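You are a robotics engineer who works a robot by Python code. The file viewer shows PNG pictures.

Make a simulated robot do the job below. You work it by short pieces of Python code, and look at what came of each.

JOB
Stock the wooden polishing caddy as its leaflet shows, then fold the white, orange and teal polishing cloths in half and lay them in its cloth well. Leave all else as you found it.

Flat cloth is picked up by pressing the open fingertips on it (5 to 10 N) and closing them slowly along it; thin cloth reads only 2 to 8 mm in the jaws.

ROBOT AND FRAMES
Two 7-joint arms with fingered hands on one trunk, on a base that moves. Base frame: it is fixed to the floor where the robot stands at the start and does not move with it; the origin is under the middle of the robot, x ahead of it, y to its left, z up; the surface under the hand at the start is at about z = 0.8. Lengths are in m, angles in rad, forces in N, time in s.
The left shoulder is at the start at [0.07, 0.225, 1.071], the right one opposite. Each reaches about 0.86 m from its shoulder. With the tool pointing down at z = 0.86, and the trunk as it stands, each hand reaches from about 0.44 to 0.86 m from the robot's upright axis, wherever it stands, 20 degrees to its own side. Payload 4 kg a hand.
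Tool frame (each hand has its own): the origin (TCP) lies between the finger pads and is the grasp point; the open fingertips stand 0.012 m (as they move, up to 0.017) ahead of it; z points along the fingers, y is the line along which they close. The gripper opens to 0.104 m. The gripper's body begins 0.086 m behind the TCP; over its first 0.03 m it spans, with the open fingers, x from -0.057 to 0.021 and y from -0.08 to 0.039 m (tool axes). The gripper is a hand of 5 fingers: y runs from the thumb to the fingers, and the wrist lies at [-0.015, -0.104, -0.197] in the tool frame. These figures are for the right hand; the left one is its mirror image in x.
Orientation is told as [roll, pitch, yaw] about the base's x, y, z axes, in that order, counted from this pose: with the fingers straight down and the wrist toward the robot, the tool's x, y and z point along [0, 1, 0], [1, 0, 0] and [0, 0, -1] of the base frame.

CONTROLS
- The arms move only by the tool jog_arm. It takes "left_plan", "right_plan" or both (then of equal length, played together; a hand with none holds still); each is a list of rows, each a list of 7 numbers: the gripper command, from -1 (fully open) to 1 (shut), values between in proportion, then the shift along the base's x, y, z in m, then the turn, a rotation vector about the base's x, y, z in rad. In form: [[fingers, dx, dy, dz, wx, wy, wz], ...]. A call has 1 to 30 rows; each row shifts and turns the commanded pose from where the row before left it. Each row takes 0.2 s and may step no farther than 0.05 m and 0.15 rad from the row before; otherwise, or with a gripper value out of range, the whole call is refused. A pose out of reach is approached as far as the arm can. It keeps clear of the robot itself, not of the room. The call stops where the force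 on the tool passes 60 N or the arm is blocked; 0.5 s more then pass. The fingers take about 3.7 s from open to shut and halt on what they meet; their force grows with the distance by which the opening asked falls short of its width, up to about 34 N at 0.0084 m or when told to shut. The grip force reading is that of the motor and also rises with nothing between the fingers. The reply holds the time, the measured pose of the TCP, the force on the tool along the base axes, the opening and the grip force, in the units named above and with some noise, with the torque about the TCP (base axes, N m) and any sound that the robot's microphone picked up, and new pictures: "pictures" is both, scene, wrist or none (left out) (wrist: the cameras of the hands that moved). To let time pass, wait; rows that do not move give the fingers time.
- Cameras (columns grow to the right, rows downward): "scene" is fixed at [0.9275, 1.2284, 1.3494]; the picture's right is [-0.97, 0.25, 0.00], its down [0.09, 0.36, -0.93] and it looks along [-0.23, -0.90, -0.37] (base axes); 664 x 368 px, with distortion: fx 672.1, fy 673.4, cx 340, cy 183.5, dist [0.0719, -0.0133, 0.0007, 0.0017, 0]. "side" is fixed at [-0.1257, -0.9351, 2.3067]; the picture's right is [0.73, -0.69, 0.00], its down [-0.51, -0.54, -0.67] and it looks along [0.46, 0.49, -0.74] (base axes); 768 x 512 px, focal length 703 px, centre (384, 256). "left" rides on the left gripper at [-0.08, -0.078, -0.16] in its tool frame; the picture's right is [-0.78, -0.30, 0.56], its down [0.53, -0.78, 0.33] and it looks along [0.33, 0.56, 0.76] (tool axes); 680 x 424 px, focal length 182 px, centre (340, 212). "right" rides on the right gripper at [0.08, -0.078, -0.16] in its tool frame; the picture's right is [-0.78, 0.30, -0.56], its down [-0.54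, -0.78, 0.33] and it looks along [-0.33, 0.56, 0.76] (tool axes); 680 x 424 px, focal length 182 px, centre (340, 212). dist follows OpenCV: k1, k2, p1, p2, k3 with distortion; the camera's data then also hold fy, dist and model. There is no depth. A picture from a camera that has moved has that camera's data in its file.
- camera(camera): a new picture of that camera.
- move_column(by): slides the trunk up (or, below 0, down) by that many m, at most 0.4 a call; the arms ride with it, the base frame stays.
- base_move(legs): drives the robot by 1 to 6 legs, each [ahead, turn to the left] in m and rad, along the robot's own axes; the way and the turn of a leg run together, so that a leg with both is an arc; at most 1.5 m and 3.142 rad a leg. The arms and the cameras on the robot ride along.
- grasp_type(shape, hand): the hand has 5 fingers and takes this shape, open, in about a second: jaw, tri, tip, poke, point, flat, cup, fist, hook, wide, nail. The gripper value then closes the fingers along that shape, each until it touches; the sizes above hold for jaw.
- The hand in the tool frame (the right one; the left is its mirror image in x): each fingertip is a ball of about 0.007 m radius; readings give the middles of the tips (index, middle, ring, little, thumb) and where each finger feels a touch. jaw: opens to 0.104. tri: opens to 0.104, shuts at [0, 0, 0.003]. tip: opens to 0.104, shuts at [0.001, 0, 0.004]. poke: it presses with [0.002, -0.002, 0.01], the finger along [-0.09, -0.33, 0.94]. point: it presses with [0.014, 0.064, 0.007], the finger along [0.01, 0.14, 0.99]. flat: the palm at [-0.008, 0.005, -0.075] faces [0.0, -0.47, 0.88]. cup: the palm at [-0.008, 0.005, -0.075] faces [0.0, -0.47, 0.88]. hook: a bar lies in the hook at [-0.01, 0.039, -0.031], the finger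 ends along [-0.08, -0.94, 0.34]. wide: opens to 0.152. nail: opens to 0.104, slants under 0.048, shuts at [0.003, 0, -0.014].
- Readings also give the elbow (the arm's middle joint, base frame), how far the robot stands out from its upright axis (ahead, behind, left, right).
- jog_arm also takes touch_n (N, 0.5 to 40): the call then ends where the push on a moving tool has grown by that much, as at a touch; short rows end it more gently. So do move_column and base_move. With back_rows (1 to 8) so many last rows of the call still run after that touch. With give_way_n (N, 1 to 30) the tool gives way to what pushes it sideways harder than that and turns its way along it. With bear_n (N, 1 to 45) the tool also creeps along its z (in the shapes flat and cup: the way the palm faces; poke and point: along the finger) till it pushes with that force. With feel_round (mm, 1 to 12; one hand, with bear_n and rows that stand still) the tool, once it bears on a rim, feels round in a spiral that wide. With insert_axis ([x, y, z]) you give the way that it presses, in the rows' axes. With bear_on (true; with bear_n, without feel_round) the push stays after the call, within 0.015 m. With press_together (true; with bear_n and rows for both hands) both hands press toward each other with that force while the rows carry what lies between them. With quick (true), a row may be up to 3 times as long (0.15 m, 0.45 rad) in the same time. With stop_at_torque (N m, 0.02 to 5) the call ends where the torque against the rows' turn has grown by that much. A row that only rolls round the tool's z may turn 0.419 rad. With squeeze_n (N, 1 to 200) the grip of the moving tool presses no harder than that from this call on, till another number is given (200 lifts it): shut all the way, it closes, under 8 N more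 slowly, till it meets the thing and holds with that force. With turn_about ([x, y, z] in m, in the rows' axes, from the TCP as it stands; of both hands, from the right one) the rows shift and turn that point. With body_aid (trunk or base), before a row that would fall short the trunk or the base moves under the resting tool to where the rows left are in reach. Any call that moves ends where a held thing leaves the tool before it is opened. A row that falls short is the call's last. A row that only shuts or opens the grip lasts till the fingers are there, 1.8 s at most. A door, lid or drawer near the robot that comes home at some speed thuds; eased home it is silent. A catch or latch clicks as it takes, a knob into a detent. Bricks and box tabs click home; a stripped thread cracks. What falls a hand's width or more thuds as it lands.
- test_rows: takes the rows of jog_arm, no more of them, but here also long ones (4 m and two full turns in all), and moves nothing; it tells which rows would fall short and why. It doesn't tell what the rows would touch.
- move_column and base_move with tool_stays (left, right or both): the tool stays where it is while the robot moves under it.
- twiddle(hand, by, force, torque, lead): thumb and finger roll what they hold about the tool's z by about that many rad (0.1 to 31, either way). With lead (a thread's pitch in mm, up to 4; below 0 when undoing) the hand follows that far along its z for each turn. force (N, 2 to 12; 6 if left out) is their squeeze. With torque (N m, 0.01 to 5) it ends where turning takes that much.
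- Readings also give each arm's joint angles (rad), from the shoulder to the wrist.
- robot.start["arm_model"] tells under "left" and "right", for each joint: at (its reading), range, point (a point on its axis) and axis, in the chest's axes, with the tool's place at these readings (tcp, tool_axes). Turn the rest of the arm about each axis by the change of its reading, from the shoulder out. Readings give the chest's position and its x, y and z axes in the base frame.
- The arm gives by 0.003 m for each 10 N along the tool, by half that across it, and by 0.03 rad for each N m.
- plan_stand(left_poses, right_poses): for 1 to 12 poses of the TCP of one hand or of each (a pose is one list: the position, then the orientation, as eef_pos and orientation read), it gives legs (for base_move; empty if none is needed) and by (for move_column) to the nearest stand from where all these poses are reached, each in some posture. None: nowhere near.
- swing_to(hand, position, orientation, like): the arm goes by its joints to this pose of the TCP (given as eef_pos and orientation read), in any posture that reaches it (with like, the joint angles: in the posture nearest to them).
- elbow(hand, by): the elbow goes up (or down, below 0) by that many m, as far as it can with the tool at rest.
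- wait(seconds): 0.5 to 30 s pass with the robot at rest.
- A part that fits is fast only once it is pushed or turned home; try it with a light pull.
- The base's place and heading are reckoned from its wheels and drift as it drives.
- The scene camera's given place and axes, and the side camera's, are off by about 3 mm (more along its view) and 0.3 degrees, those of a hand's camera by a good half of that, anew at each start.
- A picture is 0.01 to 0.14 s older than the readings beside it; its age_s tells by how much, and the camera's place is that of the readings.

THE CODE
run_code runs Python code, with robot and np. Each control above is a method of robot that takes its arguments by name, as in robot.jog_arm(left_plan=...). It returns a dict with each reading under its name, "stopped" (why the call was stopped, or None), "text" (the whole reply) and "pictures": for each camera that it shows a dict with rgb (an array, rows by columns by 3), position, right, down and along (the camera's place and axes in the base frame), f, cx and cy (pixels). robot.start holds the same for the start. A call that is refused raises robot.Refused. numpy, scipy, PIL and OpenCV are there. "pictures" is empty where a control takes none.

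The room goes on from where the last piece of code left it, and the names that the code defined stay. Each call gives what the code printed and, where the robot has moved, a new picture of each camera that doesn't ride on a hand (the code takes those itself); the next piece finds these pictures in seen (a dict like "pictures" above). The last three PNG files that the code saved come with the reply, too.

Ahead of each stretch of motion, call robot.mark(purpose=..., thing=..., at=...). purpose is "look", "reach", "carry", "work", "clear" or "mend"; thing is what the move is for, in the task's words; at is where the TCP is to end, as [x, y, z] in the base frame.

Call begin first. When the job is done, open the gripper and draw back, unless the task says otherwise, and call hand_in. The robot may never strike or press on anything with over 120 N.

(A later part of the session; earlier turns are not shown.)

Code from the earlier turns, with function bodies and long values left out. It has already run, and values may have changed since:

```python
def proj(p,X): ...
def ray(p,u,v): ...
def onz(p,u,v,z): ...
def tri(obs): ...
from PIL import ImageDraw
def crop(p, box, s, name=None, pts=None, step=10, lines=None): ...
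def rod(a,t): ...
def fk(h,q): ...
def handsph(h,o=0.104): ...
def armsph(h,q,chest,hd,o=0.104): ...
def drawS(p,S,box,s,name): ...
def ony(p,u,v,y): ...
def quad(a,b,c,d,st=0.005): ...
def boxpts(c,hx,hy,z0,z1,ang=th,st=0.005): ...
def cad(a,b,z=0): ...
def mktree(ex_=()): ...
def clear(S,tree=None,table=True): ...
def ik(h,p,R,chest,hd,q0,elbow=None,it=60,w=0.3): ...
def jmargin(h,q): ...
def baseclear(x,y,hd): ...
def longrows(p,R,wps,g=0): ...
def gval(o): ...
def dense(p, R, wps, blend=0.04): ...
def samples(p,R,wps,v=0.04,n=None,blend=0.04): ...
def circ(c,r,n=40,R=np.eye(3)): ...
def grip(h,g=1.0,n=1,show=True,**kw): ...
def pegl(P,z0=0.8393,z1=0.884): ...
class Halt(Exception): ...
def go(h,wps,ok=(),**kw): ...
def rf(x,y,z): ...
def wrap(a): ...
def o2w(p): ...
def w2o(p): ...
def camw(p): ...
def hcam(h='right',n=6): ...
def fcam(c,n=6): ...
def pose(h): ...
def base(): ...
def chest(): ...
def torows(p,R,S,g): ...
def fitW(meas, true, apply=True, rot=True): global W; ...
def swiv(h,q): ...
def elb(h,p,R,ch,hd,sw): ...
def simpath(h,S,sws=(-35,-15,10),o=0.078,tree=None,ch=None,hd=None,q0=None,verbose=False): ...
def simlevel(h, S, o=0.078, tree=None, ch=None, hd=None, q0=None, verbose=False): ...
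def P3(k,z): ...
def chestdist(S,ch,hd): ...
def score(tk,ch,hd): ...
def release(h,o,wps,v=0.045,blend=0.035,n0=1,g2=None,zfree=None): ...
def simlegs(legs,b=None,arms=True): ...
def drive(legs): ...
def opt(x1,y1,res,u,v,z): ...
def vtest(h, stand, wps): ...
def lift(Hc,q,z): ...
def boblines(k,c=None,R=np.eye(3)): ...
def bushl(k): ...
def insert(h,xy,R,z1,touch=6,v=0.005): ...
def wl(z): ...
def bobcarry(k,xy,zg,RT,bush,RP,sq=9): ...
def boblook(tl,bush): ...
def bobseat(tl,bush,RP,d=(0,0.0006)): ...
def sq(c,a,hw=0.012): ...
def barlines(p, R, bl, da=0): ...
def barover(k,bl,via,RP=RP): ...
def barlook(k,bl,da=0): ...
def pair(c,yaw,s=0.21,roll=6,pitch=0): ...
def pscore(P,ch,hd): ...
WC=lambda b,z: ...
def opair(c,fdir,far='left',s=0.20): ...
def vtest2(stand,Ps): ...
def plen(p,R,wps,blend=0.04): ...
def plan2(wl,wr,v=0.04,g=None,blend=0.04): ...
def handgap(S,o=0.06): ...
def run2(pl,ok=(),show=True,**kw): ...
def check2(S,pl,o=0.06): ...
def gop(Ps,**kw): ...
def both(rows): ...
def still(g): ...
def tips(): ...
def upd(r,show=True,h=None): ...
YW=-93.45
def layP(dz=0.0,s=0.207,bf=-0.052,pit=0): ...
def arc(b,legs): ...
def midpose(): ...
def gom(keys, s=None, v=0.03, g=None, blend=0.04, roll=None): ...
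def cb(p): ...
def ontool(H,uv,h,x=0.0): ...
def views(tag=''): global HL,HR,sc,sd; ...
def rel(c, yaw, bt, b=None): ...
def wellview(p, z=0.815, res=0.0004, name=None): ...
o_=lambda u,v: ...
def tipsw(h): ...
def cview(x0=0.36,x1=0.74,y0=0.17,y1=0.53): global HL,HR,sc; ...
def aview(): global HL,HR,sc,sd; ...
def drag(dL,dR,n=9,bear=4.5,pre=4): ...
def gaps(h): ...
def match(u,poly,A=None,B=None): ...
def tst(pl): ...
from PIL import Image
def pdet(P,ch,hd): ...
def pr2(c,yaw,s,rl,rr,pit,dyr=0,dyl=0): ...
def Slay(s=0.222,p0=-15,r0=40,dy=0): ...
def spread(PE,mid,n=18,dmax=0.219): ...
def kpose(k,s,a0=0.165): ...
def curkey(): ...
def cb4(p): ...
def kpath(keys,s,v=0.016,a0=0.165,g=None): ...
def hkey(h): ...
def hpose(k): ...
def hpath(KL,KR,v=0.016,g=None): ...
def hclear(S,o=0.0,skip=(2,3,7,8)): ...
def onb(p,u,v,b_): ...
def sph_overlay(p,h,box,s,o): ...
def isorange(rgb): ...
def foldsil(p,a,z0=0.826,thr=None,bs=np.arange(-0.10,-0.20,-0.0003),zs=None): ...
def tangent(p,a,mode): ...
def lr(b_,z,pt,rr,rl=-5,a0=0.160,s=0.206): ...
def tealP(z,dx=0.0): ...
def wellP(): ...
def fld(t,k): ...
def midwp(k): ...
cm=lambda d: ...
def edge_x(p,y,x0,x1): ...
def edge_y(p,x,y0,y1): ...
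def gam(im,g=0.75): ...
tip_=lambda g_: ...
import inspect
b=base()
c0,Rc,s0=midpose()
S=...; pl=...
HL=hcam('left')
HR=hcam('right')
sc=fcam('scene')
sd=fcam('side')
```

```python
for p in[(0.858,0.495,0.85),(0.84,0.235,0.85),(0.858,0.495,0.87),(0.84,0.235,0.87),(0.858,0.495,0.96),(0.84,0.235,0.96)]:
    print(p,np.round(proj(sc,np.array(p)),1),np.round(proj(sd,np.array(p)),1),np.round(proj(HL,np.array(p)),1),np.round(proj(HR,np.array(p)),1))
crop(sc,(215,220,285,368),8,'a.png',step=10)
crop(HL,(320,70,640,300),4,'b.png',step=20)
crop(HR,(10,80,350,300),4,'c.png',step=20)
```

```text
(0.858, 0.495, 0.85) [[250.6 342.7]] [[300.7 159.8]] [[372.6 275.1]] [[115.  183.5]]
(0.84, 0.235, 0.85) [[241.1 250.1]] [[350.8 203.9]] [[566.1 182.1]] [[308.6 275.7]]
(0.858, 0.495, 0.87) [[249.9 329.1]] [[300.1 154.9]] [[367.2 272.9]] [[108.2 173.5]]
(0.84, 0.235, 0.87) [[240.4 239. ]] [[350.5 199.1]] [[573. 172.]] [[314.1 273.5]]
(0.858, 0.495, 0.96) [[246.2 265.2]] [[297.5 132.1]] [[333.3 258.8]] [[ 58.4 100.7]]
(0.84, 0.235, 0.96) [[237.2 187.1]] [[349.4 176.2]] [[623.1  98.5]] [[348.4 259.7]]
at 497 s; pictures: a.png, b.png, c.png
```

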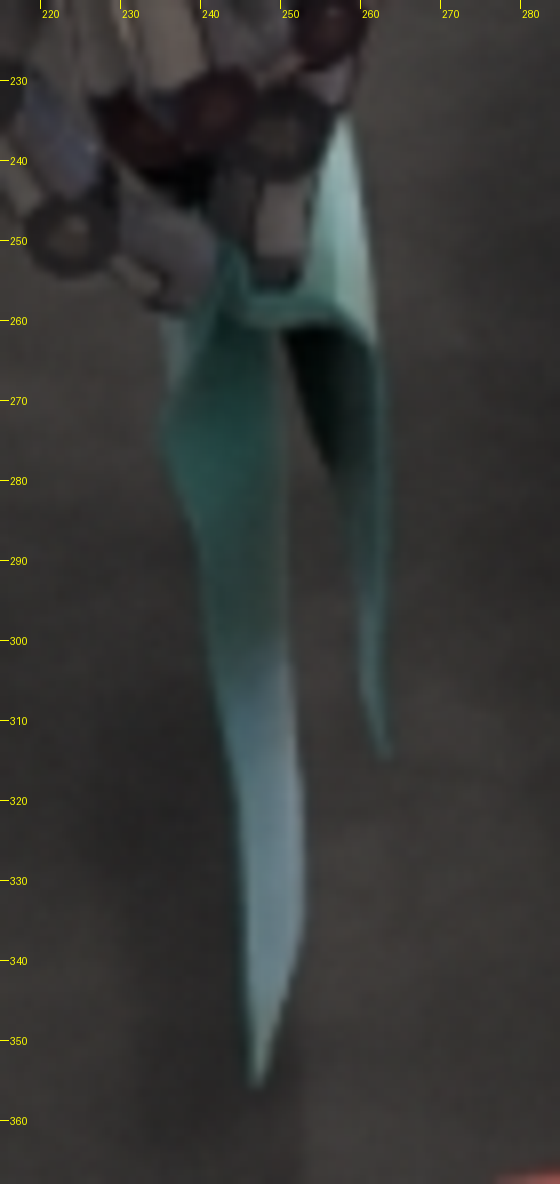

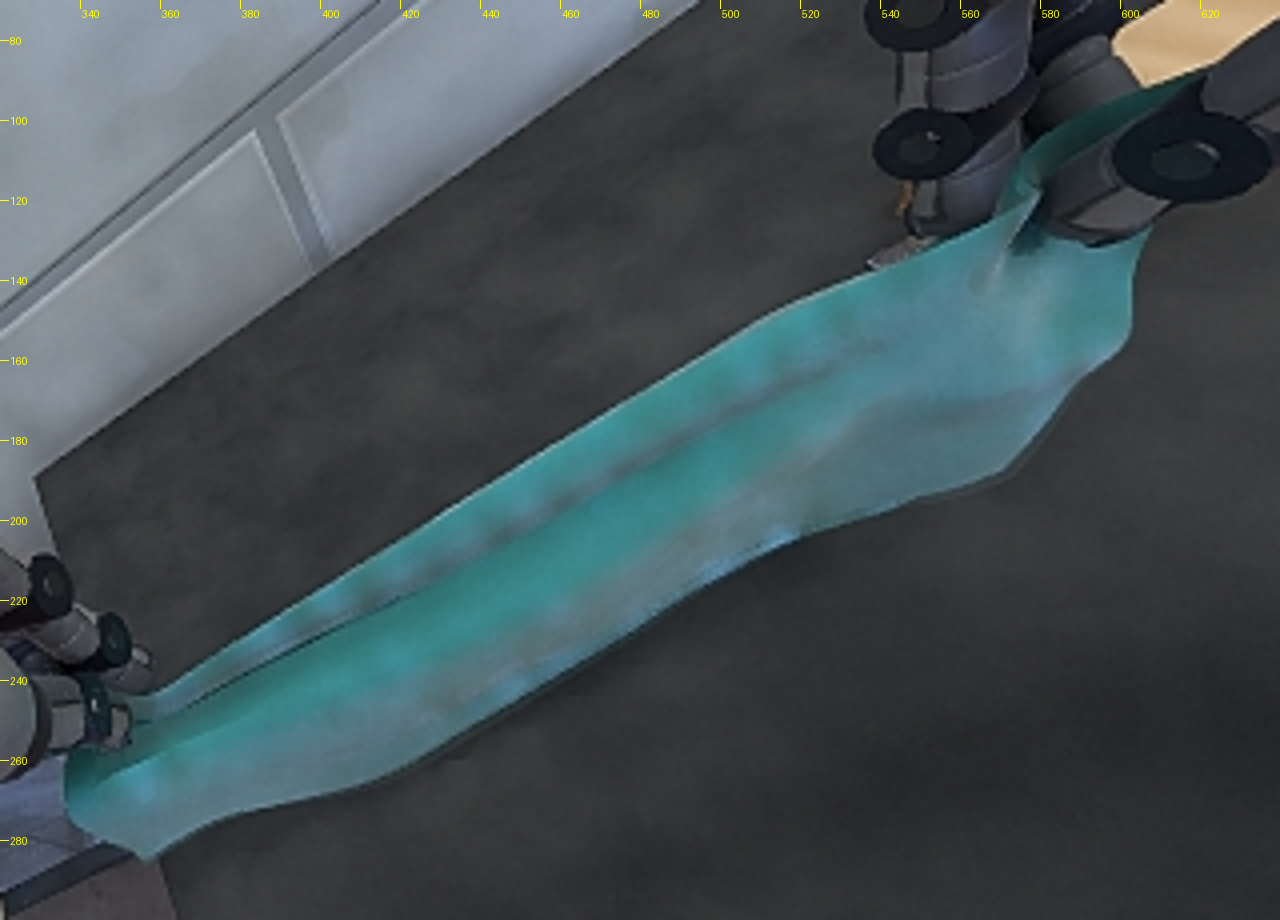

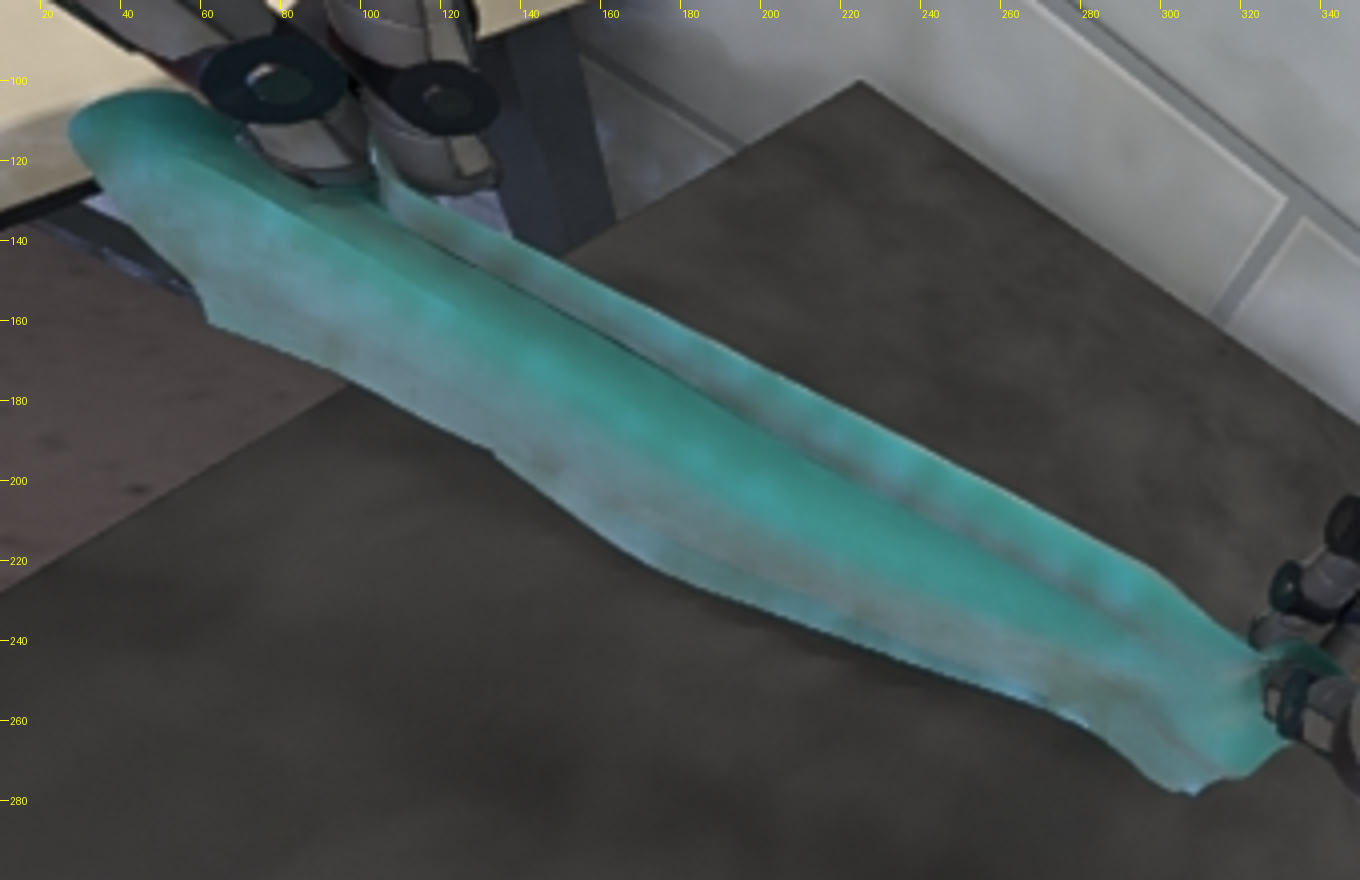

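```python
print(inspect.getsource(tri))
def tr(*a):
    try: print(tri(list(a)))
    except Exception as e: print('err',e)
tr((sc,(263,315)),(HL,(357,285)),(HR,(62,161)))
tr((HL,(357,285)),(HR,(62,161)))
tr((HL,(571,187)),(HR,(308,279)))
tr((HL,(602,155)),(HR,(322,274)))
def ony(p,uv,y):
    a=onz(p,uv,0.8); b_=onz(p,uv,1.0); a=np.array(a).ravel(); b_=np.array(b_).ravel(); t=(y-a[1])/(b_[1]-a[1]); return a+t*(b_-a)
for y in(0.48,0.495,0.51):
    print(y,[np.round(ony(sc,uv,y),3) for uv in[(247,356),(263,315),(262,262),(245,259),(243,250),(235,272)]])
print(tipsw('left'),tipsw('right'))
```

```text
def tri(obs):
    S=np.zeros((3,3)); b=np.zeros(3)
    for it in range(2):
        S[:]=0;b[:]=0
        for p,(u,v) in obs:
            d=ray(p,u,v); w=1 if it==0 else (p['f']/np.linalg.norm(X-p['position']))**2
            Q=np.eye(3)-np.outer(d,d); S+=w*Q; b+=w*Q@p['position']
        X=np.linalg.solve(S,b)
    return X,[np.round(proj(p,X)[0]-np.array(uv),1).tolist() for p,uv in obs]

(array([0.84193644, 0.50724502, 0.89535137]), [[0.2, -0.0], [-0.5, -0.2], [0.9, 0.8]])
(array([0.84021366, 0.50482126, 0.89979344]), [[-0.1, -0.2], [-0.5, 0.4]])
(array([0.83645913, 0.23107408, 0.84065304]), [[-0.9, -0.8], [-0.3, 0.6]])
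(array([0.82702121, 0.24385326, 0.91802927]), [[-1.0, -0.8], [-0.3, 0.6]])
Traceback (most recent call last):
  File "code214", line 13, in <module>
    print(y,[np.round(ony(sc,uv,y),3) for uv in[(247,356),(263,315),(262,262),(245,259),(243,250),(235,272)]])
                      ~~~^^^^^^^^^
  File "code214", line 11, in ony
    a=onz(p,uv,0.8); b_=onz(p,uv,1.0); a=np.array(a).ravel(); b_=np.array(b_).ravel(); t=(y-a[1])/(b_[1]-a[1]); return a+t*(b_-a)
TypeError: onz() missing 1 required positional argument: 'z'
at 497 s; pictures: none, as the robot has not moved
```

```python
def ony(p,uv,y):
    d=ray(p,*uv); o=p['position']; return o+d*(y-o[1])/d[1]
for y in(0.48,0.495,0.51):
    print(y,[np.round(ony(sc,uv,y),3) for uv in[(247,356),(263,315),(262,262),(245,259),(243,250),(235,272)]])
print(np.round(tipsw('left'),4),np.round(tipsw('right'),4))
# near hem along its length: trace silhouettes in both hand cameras and intersect with planes of x
hl=[(357,285),(375,274),(400,268),(420,262),(450,245),(480,227),(520,204),(545,196),(571,187)]
hr=[(62,161),(95,175),(133,193),(170,221),(220,240),(270,257),(290,270),(308,279)]
def onx(p,uv,x):
    d=ray(p,*uv); o=p['position']; return o+d*(x-o[0])/d[0]
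print(HL['position'],HR['position'])
for uv in hl: print('L',uv,[np.round(onx(HL,uv,x),3) for x in(0.83,0.84)])
for uv in hr: print('R',uv,[np.round(onx(HR,uv,x),3) for x in(0.83,0.84)])
for uv in[(303,165),(316,179),(330,189),(341,197),(345,202)]: print('S',uv,[np.round(onx(sd,uv,x),3) for x in(0.83,0.84,0.85)])
```

```text
0.48 [array([0.862, 0.48 , 0.821]), array([0.839, 0.48 , 0.878]), array([0.837, 0.48 , 0.954]), array([0.858, 0.48 , 0.961]), array([0.859, 0.48 , 0.973]), array([0.871, 0.48 , 0.945])]
0.495 [array([0.864, 0.495, 0.831]), array([0.841, 0.495, 0.888]), array([0.839, 0.495, 0.962]), array([0.859, 0.495, 0.969]), array([0.861, 0.495, 0.981]), array([0.872, 0.495, 0.953])]
0.51 [array([0.865, 0.51 , 0.842]), array([0.843, 0.51 , 0.897]), array([0.841, 0.51 , 0.97 ]), array([0.86 , 0.51 , 0.976]), array([0.862, 0.51 , 0.988]), array([0.873, 0.51 , 0.961])]
[[0.8617 0.4593 0.9682]
 [0.8677 0.4789 0.9707]
 [0.8544 0.4728 0.9683]] [[0.8494 0.2683 0.9674]
 [0.8498 0.2484 0.9673]
 [0.8358 0.2589 0.9667]]
[0.76195374 0.40686663 1.12910796] [0.75806776 0.33820438 1.12893492]
L (357, 285) [array([0.83 , 0.492, 0.929]), array([0.84 , 0.505, 0.899])]
L (375, 274) [array([0.83 , 0.466, 0.931]), array([0.84 , 0.475, 0.902])]
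L (400, 268) [array([0.83 , 0.443, 0.906]), array([0.84 , 0.448, 0.873])]
L (420, 262) [array([0.83 , 0.421, 0.888]), array([0.84 , 0.423, 0.853])]
L (450, 245) [array([0.83 , 0.381, 0.89 ]), array([0.84 , 0.378, 0.855])]
L (480, 227) [array([0.83 , 0.346, 0.894]), array([0.84 , 0.337, 0.86 ])]
L (520, 204) [array([0.83 , 0.304, 0.896]), array([0.84 , 0.289, 0.862])]
L (545, 196) [array([0.83 , 0.275, 0.879]), array([0.84 , 0.256, 0.842])]
L (571, 187) [array([0.83 , 0.244, 0.861]), array([0.84 , 0.22 , 0.822])]
R (62, 161) [array([0.83 , 0.483, 0.929]), array([0.84 , 0.504, 0.902])]
R (95, 175) [array([0.83 , 0.464, 0.929]), array([0.84 , 0.481, 0.901])]
R (133, 193) [array([0.83 , 0.44 , 0.923]), array([0.84 , 0.454, 0.895])]
R (170, 221) [array([0.83 , 0.416, 0.887]), array([0.84 , 0.427, 0.854])]
R (220, 240) [array([0.83 , 0.366, 0.889]), array([0.84 , 0.369, 0.856])]
R (270, 257) [array([0.83 , 0.308, 0.898]), array([0.84 , 0.303, 0.866])]
R (290, 270) [array([0.83 , 0.273, 0.878]), array([0.84 , 0.264, 0.843])]
R (308, 279) [array([0.83 , 0.241, 0.868]), array([0.84 , 0.228, 0.832])]
S (303, 165) [array([0.83 , 0.445, 0.876]), array([0.84 , 0.459, 0.861]), array([0.85 , 0.474, 0.846])]
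S (316, 179) [array([0.83 , 0.384, 0.858]), array([0.84 , 0.398, 0.843]), array([0.85 , 0.412, 0.828])]
S (330, 189) [array([0.83 , 0.318, 0.861]), array([0.84 , 0.331, 0.846]), array([0.85 , 0.344, 0.831])]
S (341, 197) [array([0.83 , 0.267, 0.863]), array([0.84 , 0.28 , 0.848]), array([0.85 , 0.292, 0.833])]
S (345, 202) [array([0.83 , 0.249, 0.855]), array([0.84 , 0.262, 0.839]), array([0.85 , 0.274, 0.824])]
at 497 s; pictures: none, as the robot has not moved
```

```python
def avg(h,n=6):
    ps=[hcam(h) for _ in range(n)]; p=dict(ps[0]); p['rgb']=np.mean([q['rgb'].astype(float) for q in ps],0); return p
AL=avg('left'); AR=avg('right')
def enh(p,lo=60,hi=175):
    q=dict(p); q['rgb']=np.clip((p['rgb']-lo)/(hi-lo)*255,0,255).astype(np.uint8); return q
crop(enh(AL),(440,80,630,250),7,'a.png',step=10)
crop(enh(AR),(110,150,345,295),6,'b.png',step=10)
ps=[fcam('side') for _ in range(5)]; AS=dict(ps[0]); AS['rgb']=np.mean([q['rgb'].astype(float) for q in ps],0)
crop(enh(AS,30,150),(280,125,360,210),12,'c.png',step=10)
```

```text
Traceback (most recent call last):
  File "code23", line 9, in hcam
    def hcam(h='right',n=6): return camw(corr(avg(h,n),CC[h]))
                                              ~~~^^^^^
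  File "code216", line 3, in avg
    ps=[hcam(h) for _ in range(n)]; p=dict(ps[0]); p['rgb']=np.mean([q['rgb'].astype(float) for q in ps],0); return p
        ~~~~^^^
  File "code23", line 9, in hcam
    def hcam(h='right',n=6): return camw(corr(avg(h,n),CC[h]))
                                              ~~~^^^^^
  File "code216", line 3, in avg
    ps=[hcam(h) for _ in range(n)]; p=dict(ps[0]); p['rgb']=np.mean([q['rgb'].astype(float) for q in ps],0); return p
        ~~~~^^^
RecursionError: maximum recursion depth exceeded
at 497 s; pictures: none, as the robot has not moved
```

```python
import linecache
def avg(c,n=8):
    ims=[]
    for i in range(n):
        p=robot.camera(camera=c)['pictures'][c]
        ims.append(p['rgb'].astype(float))
    p=dict(p); p['rgb']=np.clip(np.mean(ims,0),0,255).astype(np.uint8); p['f32']=np.mean(ims,0)
    return p
HL=hcam('left',10); HR=hcam('right',10); sd=fcam('side')
def enh_(p,lo=60,hi=175):
    q=dict(p); q['rgb']=np.clip((p['f32']-lo)/(hi-lo)*255,0,255).astype(np.uint8); return q
crop(enh_(HL),(440,80,630,250),7,'a.png',step=10)
crop(enh_(HR),(110,150,345,295),6,'b.png',step=10)
crop(enh_(sd,30,150),(280,125,360,210),12,'c.png',step=10)
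```

```text
at 497 s; pictures: a.png, b.png, c.png
```

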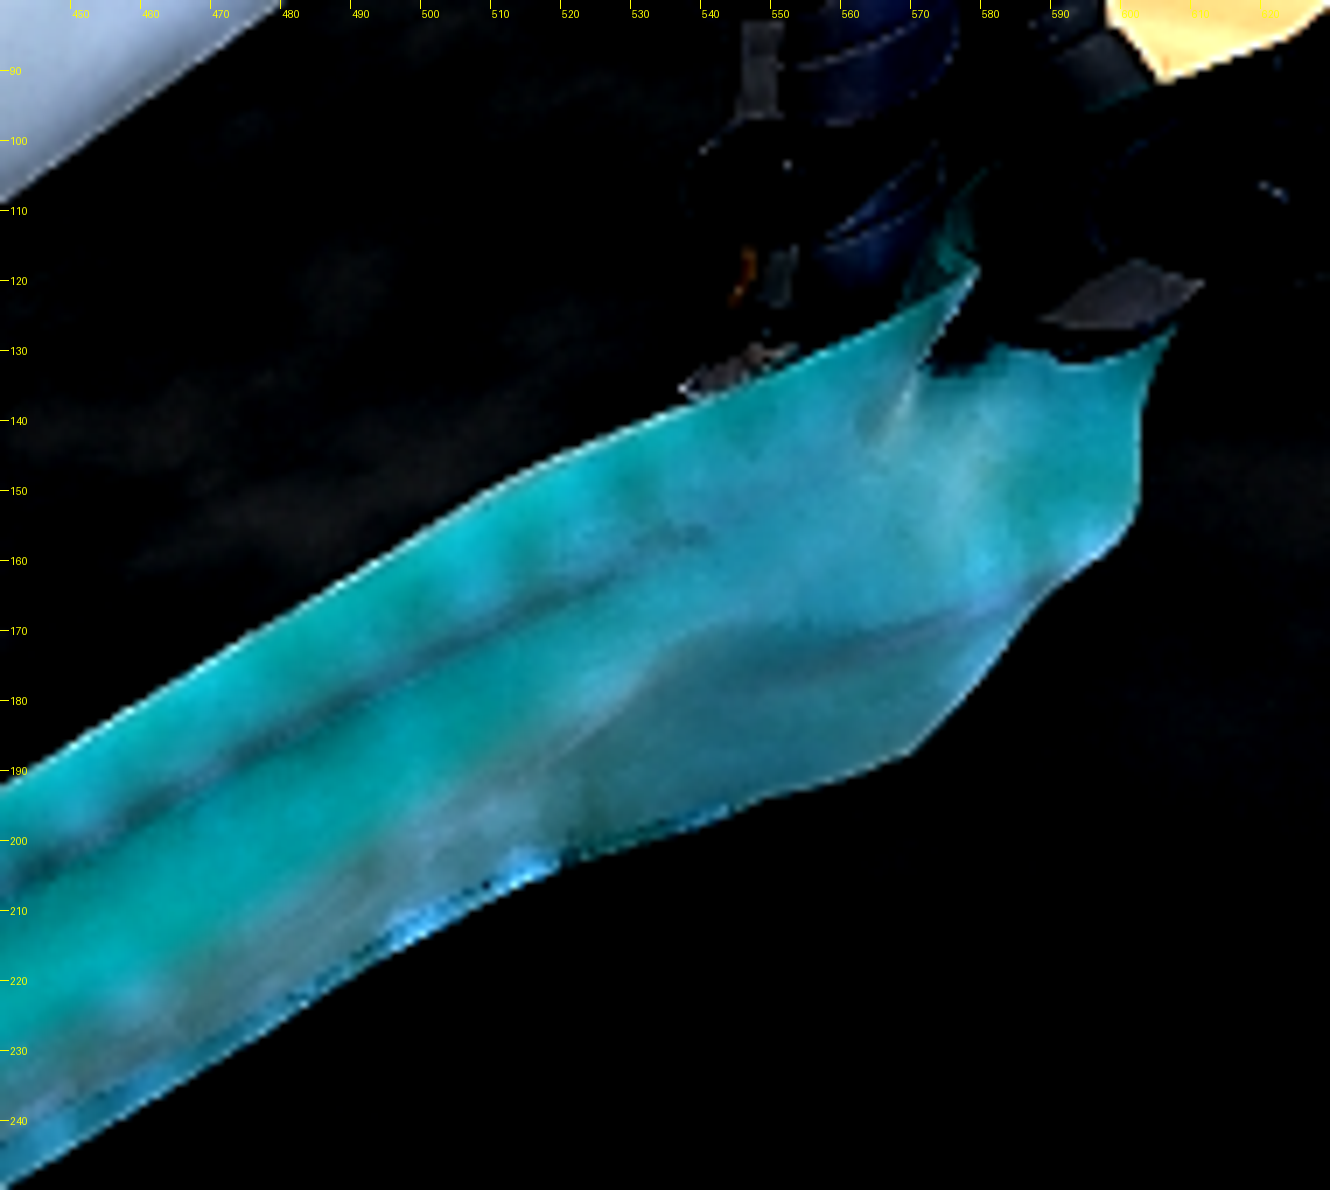

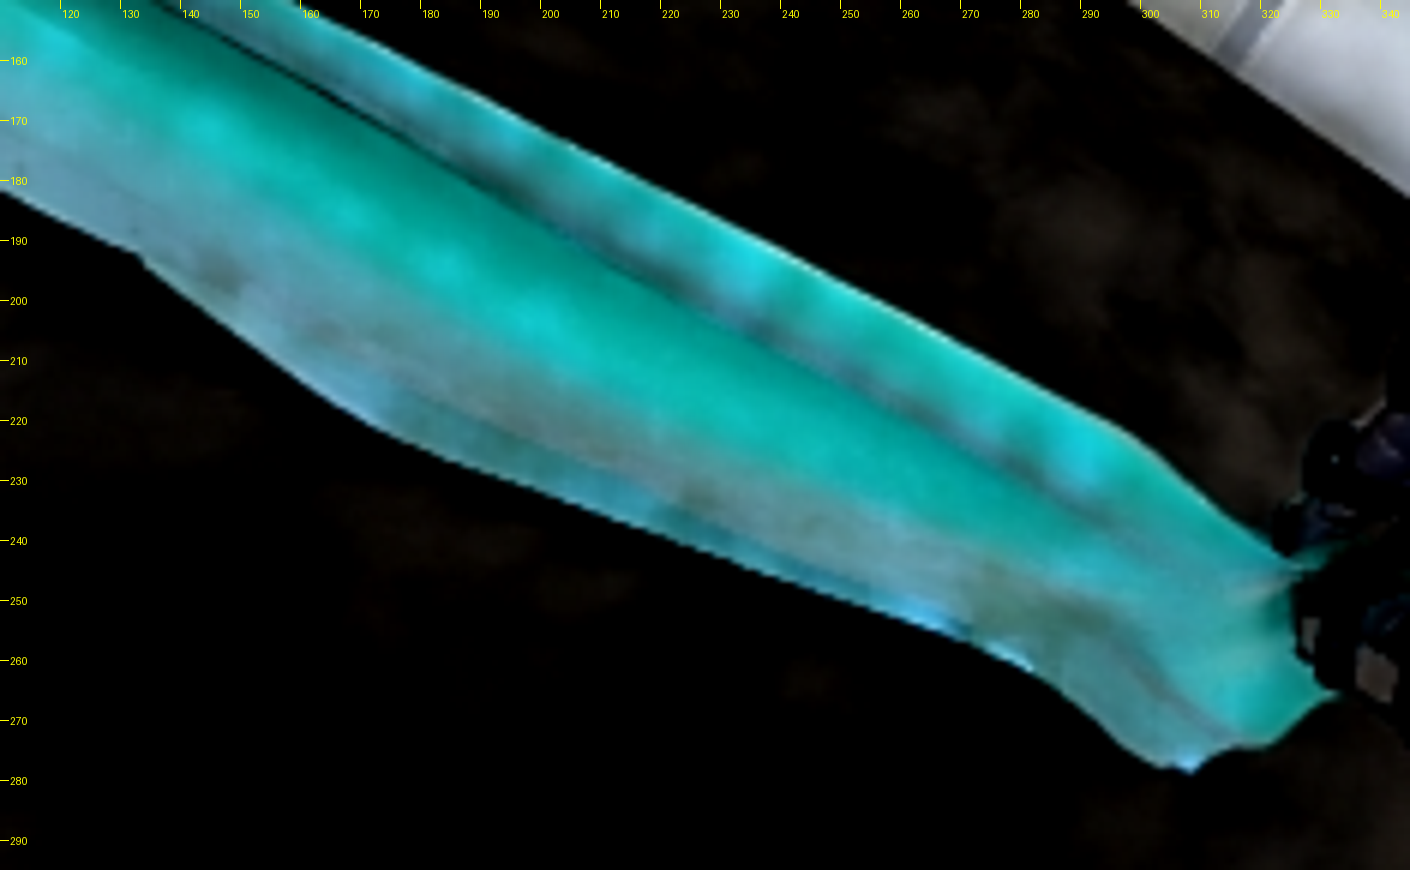

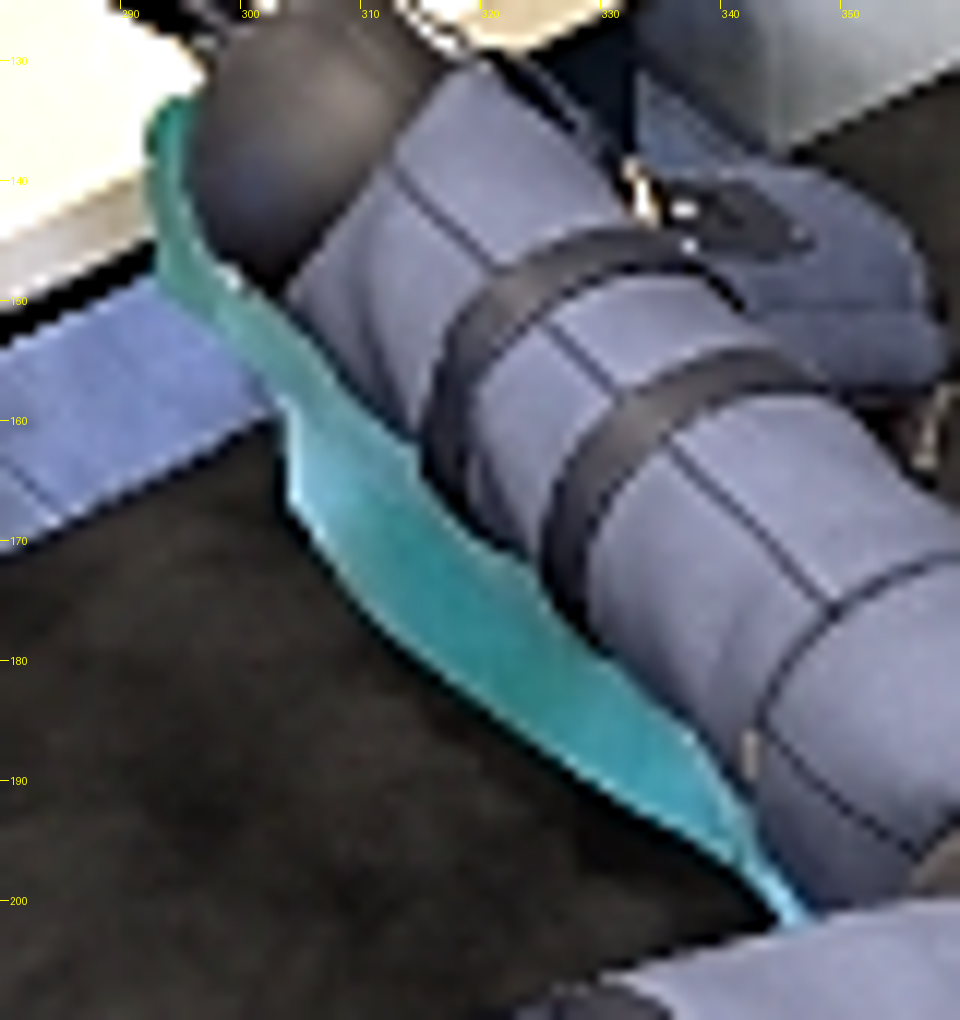

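```python
import time as _t
def strip_sim(keys,N=27,c=0.012,mu=0.7,far=0.155,L=0.261,T=None,rel=True,surf=None,v=0.07):
    l=L/(N-1); rho=0.2; m=rho*l; B=c**3*rho*9.81; ks=60/l*0.5; th=0.004; kc=1500*m/0.002; dt=2e-4*(l/0.01)
    surf=surf or (lambda b: np.interp(b,[-0.2,-0.175,-0.165,-0.13,-0.08,-0.045,-0.03,0],[0.813,0.813,0.828,0.824,0.828,0.835,0.826,0.813]))
    s=np.arange(N)*l-far   # s<0 far half, s>0 near half; the crest at s=0
    K=np.array(keys,float); d=np.r_[0,np.cumsum(np.linalg.norm(np.diff(K[:,:2],axis=0),axis=1))]; tt=d/v+0.5
    def loc(s):  # hanging shape about the TCP (b,z)
        if s<=0: return (np.interp(-s,[0,0.016,0.04,1],[0,-0.003,-0.010,-0.010]),0.016+s*0.98)
        return (np.interp(s,[0,0.016,0.034,1],[0,0.003,0.018,0.018]),np.interp(s,[0,0.016,0.034,1.034],[0.016,0,-0.008,-1.008]))
    P0=np.array([loc(a) for a in s]); held=(s>=-0.0165-l*0.3)&(s<=0.026+l*0.3)
    def hand(t):
        b,z,p=[np.interp(t,tt,K[:,i]) for i in range(3)]; p=np.radians(p+5)
        R=np.array([[np.cos(p),-np.sin(p)],[np.sin(p),np.cos(p)]]); return np.array([b,z])+P0@R.T
    x=hand(0); vel=np.zeros_like(x); l0=np.full(N-1,l); hh=held[1:]&held[:-1]
    I,J=np.meshgrid(np.arange(N),np.arange(N-1),indexing='ij'); mask=(np.abs(I-J-0.5)>max(2,0.025/l))&(s[I]*(s[J]+l/2)<0.0004)
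    I,J=I[mask],J[mask]; snaps=[]; nt=int((tt[-1]+(1.2 if rel else 0.2))/dt); nx=1
    for it in range(nt):
        t=it*dt; hold=t<tt[-1]+0.2
        e=np.diff(x,axis=0); ln=np.hypot(e[:,0],e[:,1]); u=e/ln[:,None]; dv=np.diff(vel,axis=0)
        fs=(ks*np.clip(ln-l0,-0.002,0.002)+0.5*(dv*u).sum(1))[:,None]*u; F=np.zeros_like(x); F[:-1]+=fs; F[1:]-=fs
        an=np.arctan2(u[:-1,0]*u[1:,1]-u[:-1,1]*u[1:,0],(u[:-1]*u[1:]).sum(1)); M=np.r_[0,B/l*an,0]; n=np.c_[-u[:,1],u[:,0]]
        fb=((M[1:]-M[:-1])/ln)[:,None]*n; F[1:]+=fb; F[:-1]-=fb
        F[:,1]-=m*9.81; F-=vel*m*12
        fn=kc*np.maximum(surf(x[:,0])+th/2-x[:,1],0); fn=np.maximum(fn-(fn>0)*vel[:,1]*m*600,0); F[:,1]+=fn
        F[:,0]-=np.clip(vel[:,0]*m/dt*0.7,-mu*fn,mu*fn)
        r=x[I]-x[J]; a=np.clip((r*u[J]).sum(1)/ln[J],0,1); w=r-e[J]*a[:,None]; ds=np.hypot(w[:,0],w[:,1]); k=np.nonzero(ds<th)[0]
        if len(k):
            i,j,a=I[k],J[k],a[k][:,None]; nn=w[k]/(ds[k][:,None]+1e-9); vr=vel[i]-vel[j]*(1-a)-vel[j+1]*a; vn=(vr*nn).sum(1)
            f=np.maximum(kc*0.3*(th-ds[k])-vn*m*150,0); tg=np.c_[-nn[:,1],nn[:,0]]; ft=np.clip((vr*tg).sum(1)*m/dt*0.12,-mu*f,mu*f)
            ff=nn*f[:,None]-tg*ft[:,None]; np.add.at(F,i,ff); np.add.at(F,j,-ff*(1-a)); np.add.at(F,j+1,-ff*a)
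        vel+=F/m*dt
        if hold and it%10==0: tgt=hand(t+10*dt)[held]; vh=(tgt-x[held])/(10*dt)
        if hold: vel[held]=vh
        x=x+vel*dt
        if nx<len(tt) and t>=tt[nx]: snaps.append(x.copy()); nx+=1
    snaps.append(x.copy()); return snaps,surf
def draw_snaps(allsn,name):
    im=Image.new('RGB',(1500,330*((len(allsn)+3)//4)),'white'); d=ImageDraw.Draw(im)
    for k,(tag,(sn,surf)) in enumerate(allsn):
        ox,oy=(k%4)*375,(k//4)*330; f=lambda p:[(ox+20-b*1700,oy+320-(z-0.81)*1700) for b,z in p]
        bs=np.linspace(0,-0.2,60); d.line(f(np.c_[bs,surf(bs)]),fill='orange',width=2)
        for i,x in enumerate(sn): d.line(f(x),fill='black' if i==len(sn)-1 else (int(255*i/len(sn)),120,int(255-255*i/len(sn))),width=2 if i==len(sn)-1 else 1)
        x=sn[-1]; d.text((ox+150,oy+5),tag+'\nfar %.3f near %.3f fold %.3f top %.3f'%(x[0,0],x[-1,0],x[:,0].min(),x[:,1].max()),fill='black')
    im.save(name)
pathA=[(-0.040,0.985,0),(-0.042,0.968,2),(-0.075,0.945,4),(-0.066,0.925,4),(-0.060,0.908,4),(-0.092,0.888,8),(-0.120,0.865,10),(-0.132,0.843,5)]
t0=_t.time(); out=[]
for N,c,mu in[(27,0.011,0.7),(27,0.016,0.7),(14,0.011,0.7),(14,0.016,0.45)]:
    out.append(('N%d c%.3f mu%.2f'%(N,c,mu),strip_sim(pathA,N,c,mu)))
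print(_t.time()-t0); draw_snaps(out,'a.png')
```

```text
10.79016637802124
at 497 s; pictures: a.png
```

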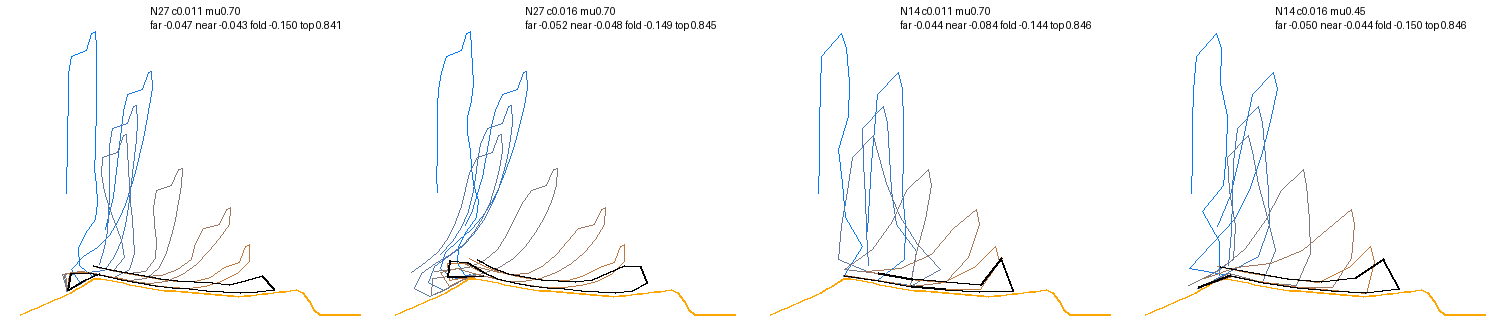

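```python
pathB=[(-0.005,0.990,0),(-0.035,0.974,2),(-0.070,0.957,4),(-0.088,0.940,4),(-0.080,0.920,4),(-0.064,0.908,4),(-0.092,0.892,8),(-0.120,0.868,10),(-0.134,0.845,5)]
pathC=[(-0.005,0.990,0),(-0.035,0.974,2),(-0.065,0.955,4),(-0.074,0.935,4),(-0.070,0.915,4),(-0.078,0.902,6),(-0.10,0.886,8),(-0.122,0.866,10),(-0.134,0.845,5)]
pathD=[(-0.005,0.990,0),(-0.035,0.974,2),(-0.070,0.957,4),(-0.085,0.940,4),(-0.060,0.925,4),(-0.050,0.915,4),(-0.075,0.902,6),(-0.105,0.886,8),(-0.122,0.866,10),(-0.134,0.845,5)]
out=[]
for nm,P_ in[('B',pathB),('C',pathC),('D',pathD)]:
  for N,c,mu in[(27,0.011,0.7),(27,0.016,0.7),(14,0.011,0.7),(14,0.016,0.45)]:
    out.append((nm+' N%d c%.3f mu%.2f'%(N,c,mu),strip_sim(P_,N,c,mu)))
draw_snaps(out,'a.png')
```

```text
at 497 s; pictures: a.png
```

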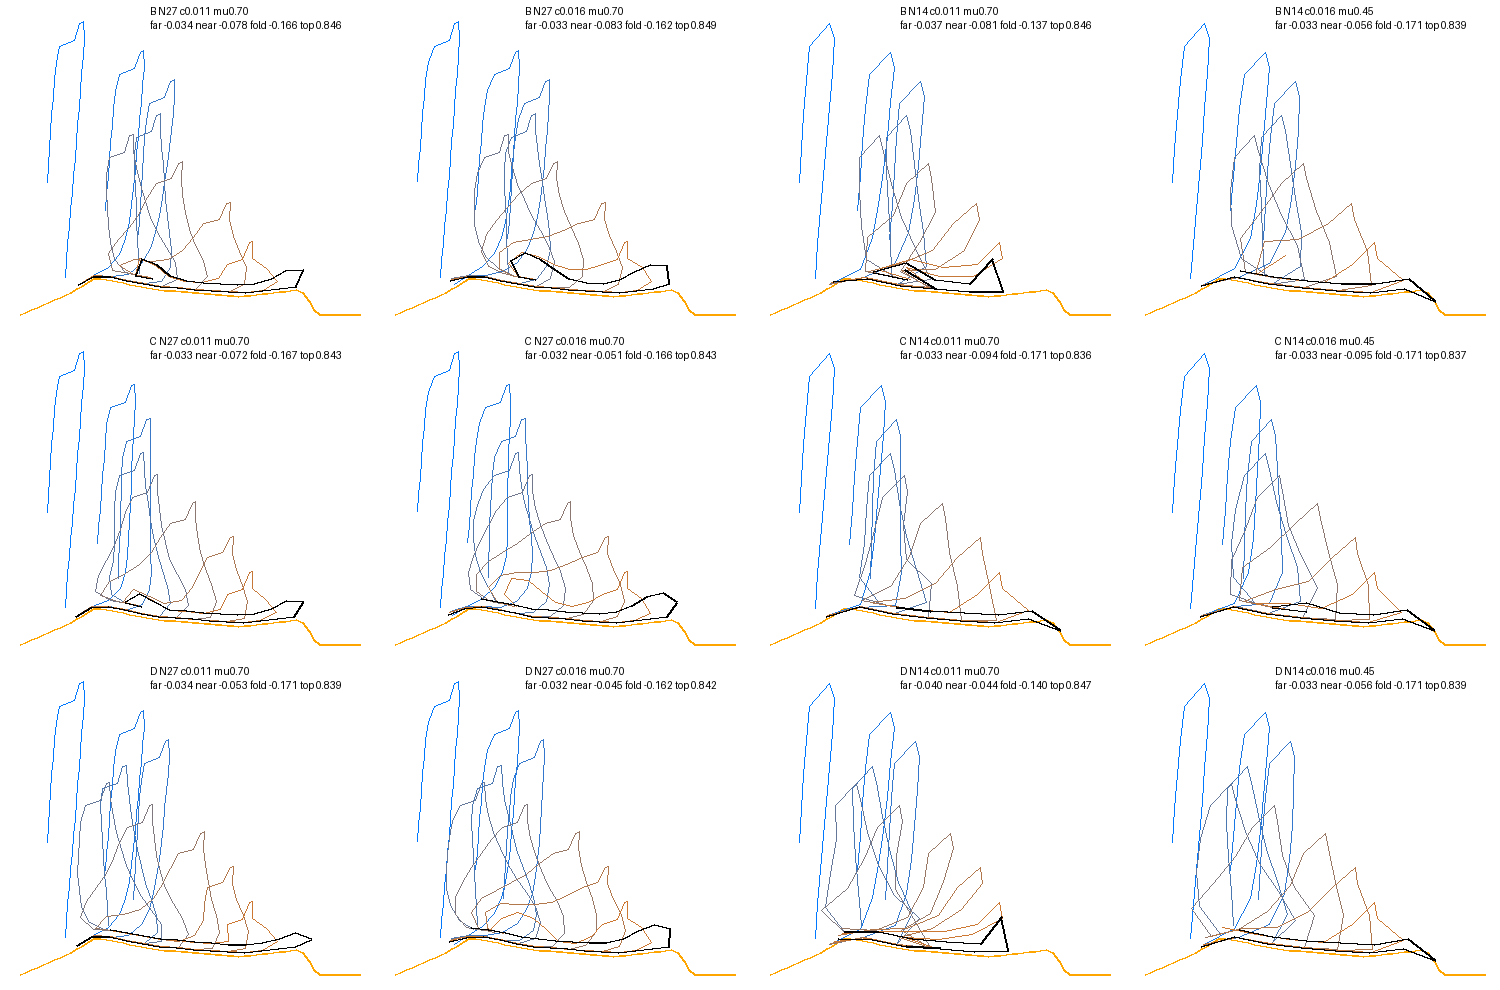

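```python
tail=[(-0.080,0.902,5),(-0.106,0.884,8),(-0.124,0.864,8),(-0.136,0.845,5)]
pathE=[(-0.015,0.990,0),(-0.045,0.974,2),(-0.080,0.957,4),(-0.092,0.942,4),(-0.065,0.932,3),(-0.035,0.926,2),(-0.052,0.915,3)]+tail
pathF=[(-0.015,0.990,0),(-0.045,0.974,2),(-0.075,0.957,4),(-0.080,0.940,4),(-0.060,0.928,3),(-0.040,0.921,2),(-0.058,0.912,3)]+tail
pathG=[(-0.015,0.990,0),(-0.045,0.974,2),(-0.080,0.957,4),(-0.102,0.935,4),(-0.070,0.926,3),(-0.038,0.922,2),(-0.058,0.912,3)]+tail
out=[]
for nm,P_ in[('E',pathE),('F',pathF),('G',pathG)]:
  for N,c,mu in[(27,0.011,0.7),(20,0.016,0.9),(14,0.011,0.7),(14,0.018,0.5)]:
    out.append((nm+' N%d c%.3f mu%.2f'%(N,c,mu),strip_sim(P_,N,c,mu)))
draw_snaps(out,'a.png')
```

```text
at 497 s; pictures: a.png
```

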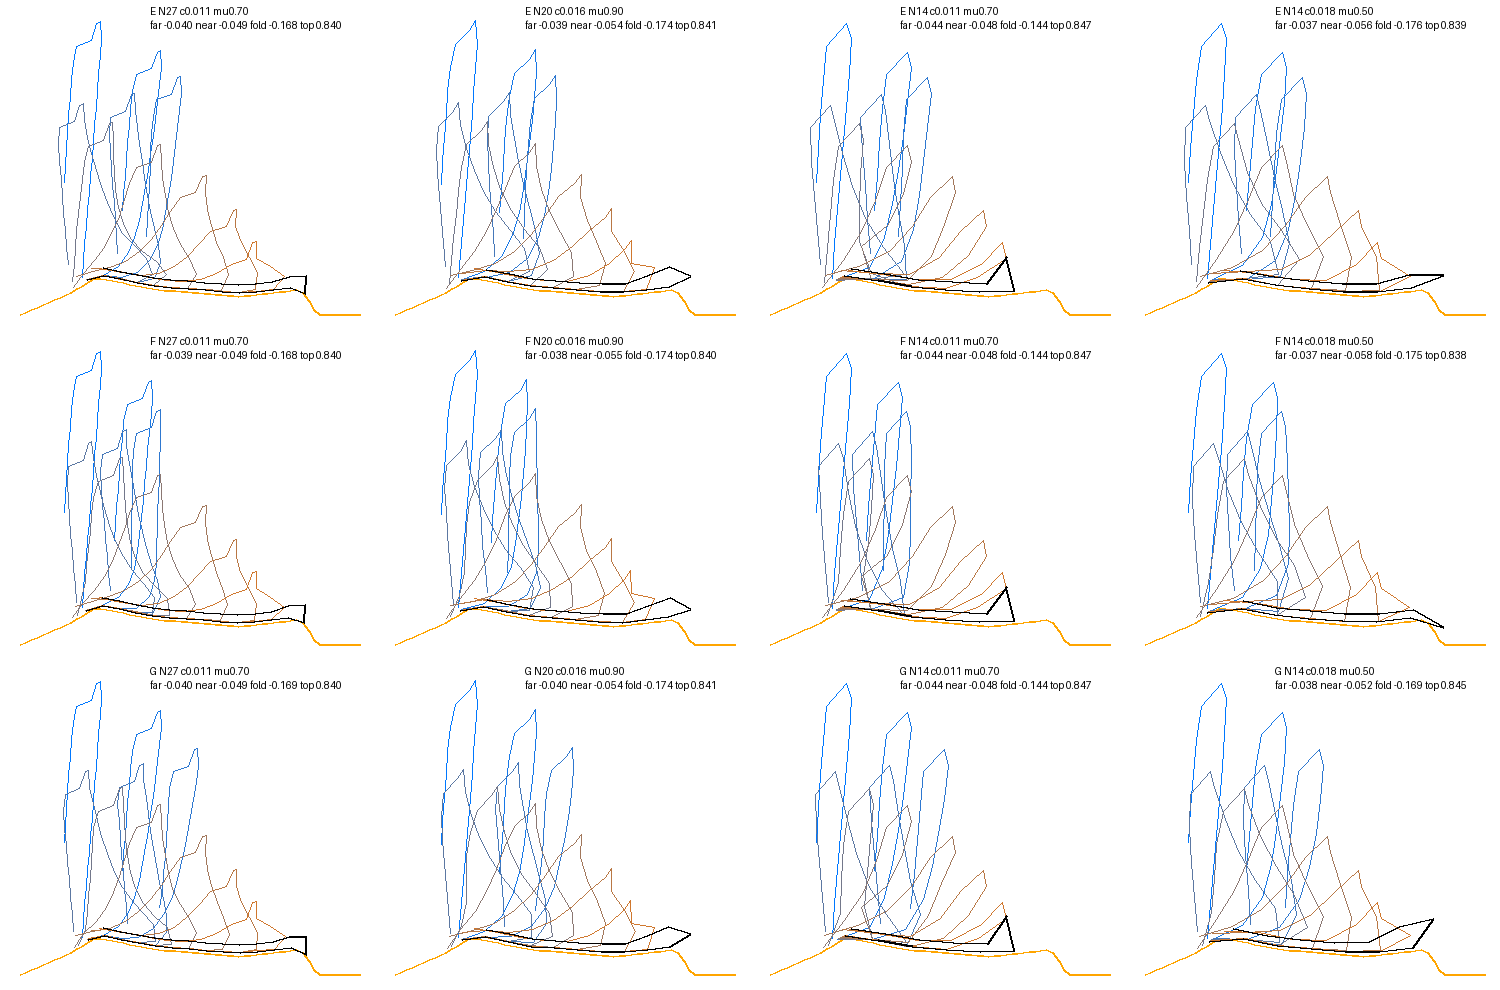

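```python
def layP(path,rr=None,rl=3,s=0.212):
    return [pr2(WC(b_,z),YW,s,rl,(rr if rr is not None else np.interp(z,[0.85,0.95],[4,10])),pt) for b_,z,pt in path]
b=base(); zc=chest()[2]; print(zc)
PE=[(-0.015,1.0,0)]+pathE[1:]
for hd in(-60,-66,-72,-78,-84):
    for rr in(4,None,14):
        sc_=[round(pscore(P_,np.array([b[0],b[1],zc]),np.radians(hd)),2) for P_ in layP(PE,rr)]
        print(hd,rr,sc_,[t[:110] for t in vtest2([b[0],b[1],np.radians(hd),zc],layP(PE,rr))][:2])
```

```text
1.1949
-60 4 [np.float64(-0.71), np.float64(-0.28), np.float64(0.14), np.float64(0.31), np.float64(0.16), np.float64(-0.04), np.float64(0.18), np.float64(0.53), np.float64(0.92), np.float64(1.17), np.float64(1.29)] ['every row is in reach']
-60 None [np.float64(-0.51), np.float64(-0.04), np.float64(0.4), np.float64(0.56), np.float64(0.36), np.float64(0.13), np.float64(0.34), np.float64(0.66), np.float64(1.01), np.float64(1.21), np.float64(1.29)] ['every row is in reach']
-60 14 [np.float64(-0.37), np.float64(0.12), np.float64(0.58), np.float64(0.76), np.float64(0.58), np.float64(0.34), np.float64(0.59), np.float64(0.97), np.float64(1.39), np.float64(1.65), np.float64(1.78)] ['every row is in reach']
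-66 4 [np.float64(-0.53), np.float64(-0.1), np.float64(0.31), np.float64(0.48), np.float64(0.33), np.float64(0.13), np.float64(0.35), np.float64(0.69), np.float64(1.07), np.float64(1.31), np.float64(1.45)] ['every row is in reach']
-66 None [np.float64(-0.31), np.float64(0.14), np.float64(0.57), np.float64(0.72), np.float64(0.53), np.float64(0.31), np.float64(0.51), np.float64(0.82), np.float64(1.16), np.float64(1.35), np.float64(1.45)] ['every row is in reach']
-66 14 [np.float64(-0.16), np.float64(0.3), np.float64(0.75), np.float64(0.93), np.float64(0.75), np.float64(0.53), np.float64(0.77), np.float64(1.13), np.float64(1.54), np.float64(1.8), np.float64(1.93)] ['every row is in reach']
-72 4 [np.float64(-0.33), np.float64(0.09), np.float64(0.49), np.float64(0.66), np.float64(0.51), np.float64(0.31), np.float64(0.53), np.float64(0.86), np.float64(1.23), np.float64(1.48), np.float64(1.62)] ['every row is in reach']
-72 None [np.float64(-0.11), np.float64(0.33), np.float64(0.75), np.float64(0.9), np.float64(0.71), np.float64(0.49), np.float64(0.69), np.float64(0.99), np.float64(1.32), np.float64(1.52), np.float64(1.62)] ['every row is in reach']
-72 14 [np.float64(0.04), np.float64(0.5), np.float64(0.93), np.float64(1.11), np.float64(0.94), np.float64(0.72), np.float64(0.95), np.float64(1.31), np.float64(1.7), np.float64(1.96), np.float64(2.1)] ['every row is in reach']
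-78 4 [np.float64(-0.14), np.float64(0.28), np.float64(0.67), np.float64(0.84), np.float64(0.69), np.float64(0.5), np.float64(0.71), np.float64(1.04), np.float64(1.4), np.float64(1.65), np.float64(1.81)] ['every row is in reach']
-78 None [np.float64(0.09), np.float64(0.53), np.float64(0.93), np.float64(1.09), np.float64(0.9), np.float64(0.68), np.float64(0.87), np.float64(1.17), np.float64(1.49), np.float64(1.69), np.float64(1.81)] ['every row is in reach']
-78 14 [np.float64(0.25), np.float64(0.7), np.float64(1.12), np.float64(1.3), np.float64(1.13), np.float64(0.91), np.float64(1.14), np.float64(1.49), np.float64(1.87), np.float64(2.13), np.float64(2.28)] ['every row is in reach']
-84 4 [np.float64(0.07), np.float64(0.48), np.float64(0.87), np.float64(1.04), np.float64(0.89), np.float64(0.69), np.float64(0.9), np.float64(1.23), np.float64(1.58), np.float64(1.84), np.float64(2.01)] ['every row is in reach']
-84 None [np.float64(0.3), np.float64(0.73), np.float64(1.13), np.float64(1.28), np.float64(1.1), np.float64(0.88), np.float64(1.07), np.float64(1.36), np.float64(1.67), np.float64(1.88), np.float64(2.01)] ['every row is in reach']
-84 14 [np.float64(0.47), np.float64(0.9), np.float64(1.31), np.float64(1.49), np.float64(1.33), np.float64(1.11), np.float64(1.34), np.float64(1.68), np.float64(2.05), np.float64(2.31), np.float64(2.47)] ['every row is in reach']
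at 497 s; pictures: scene, side
```

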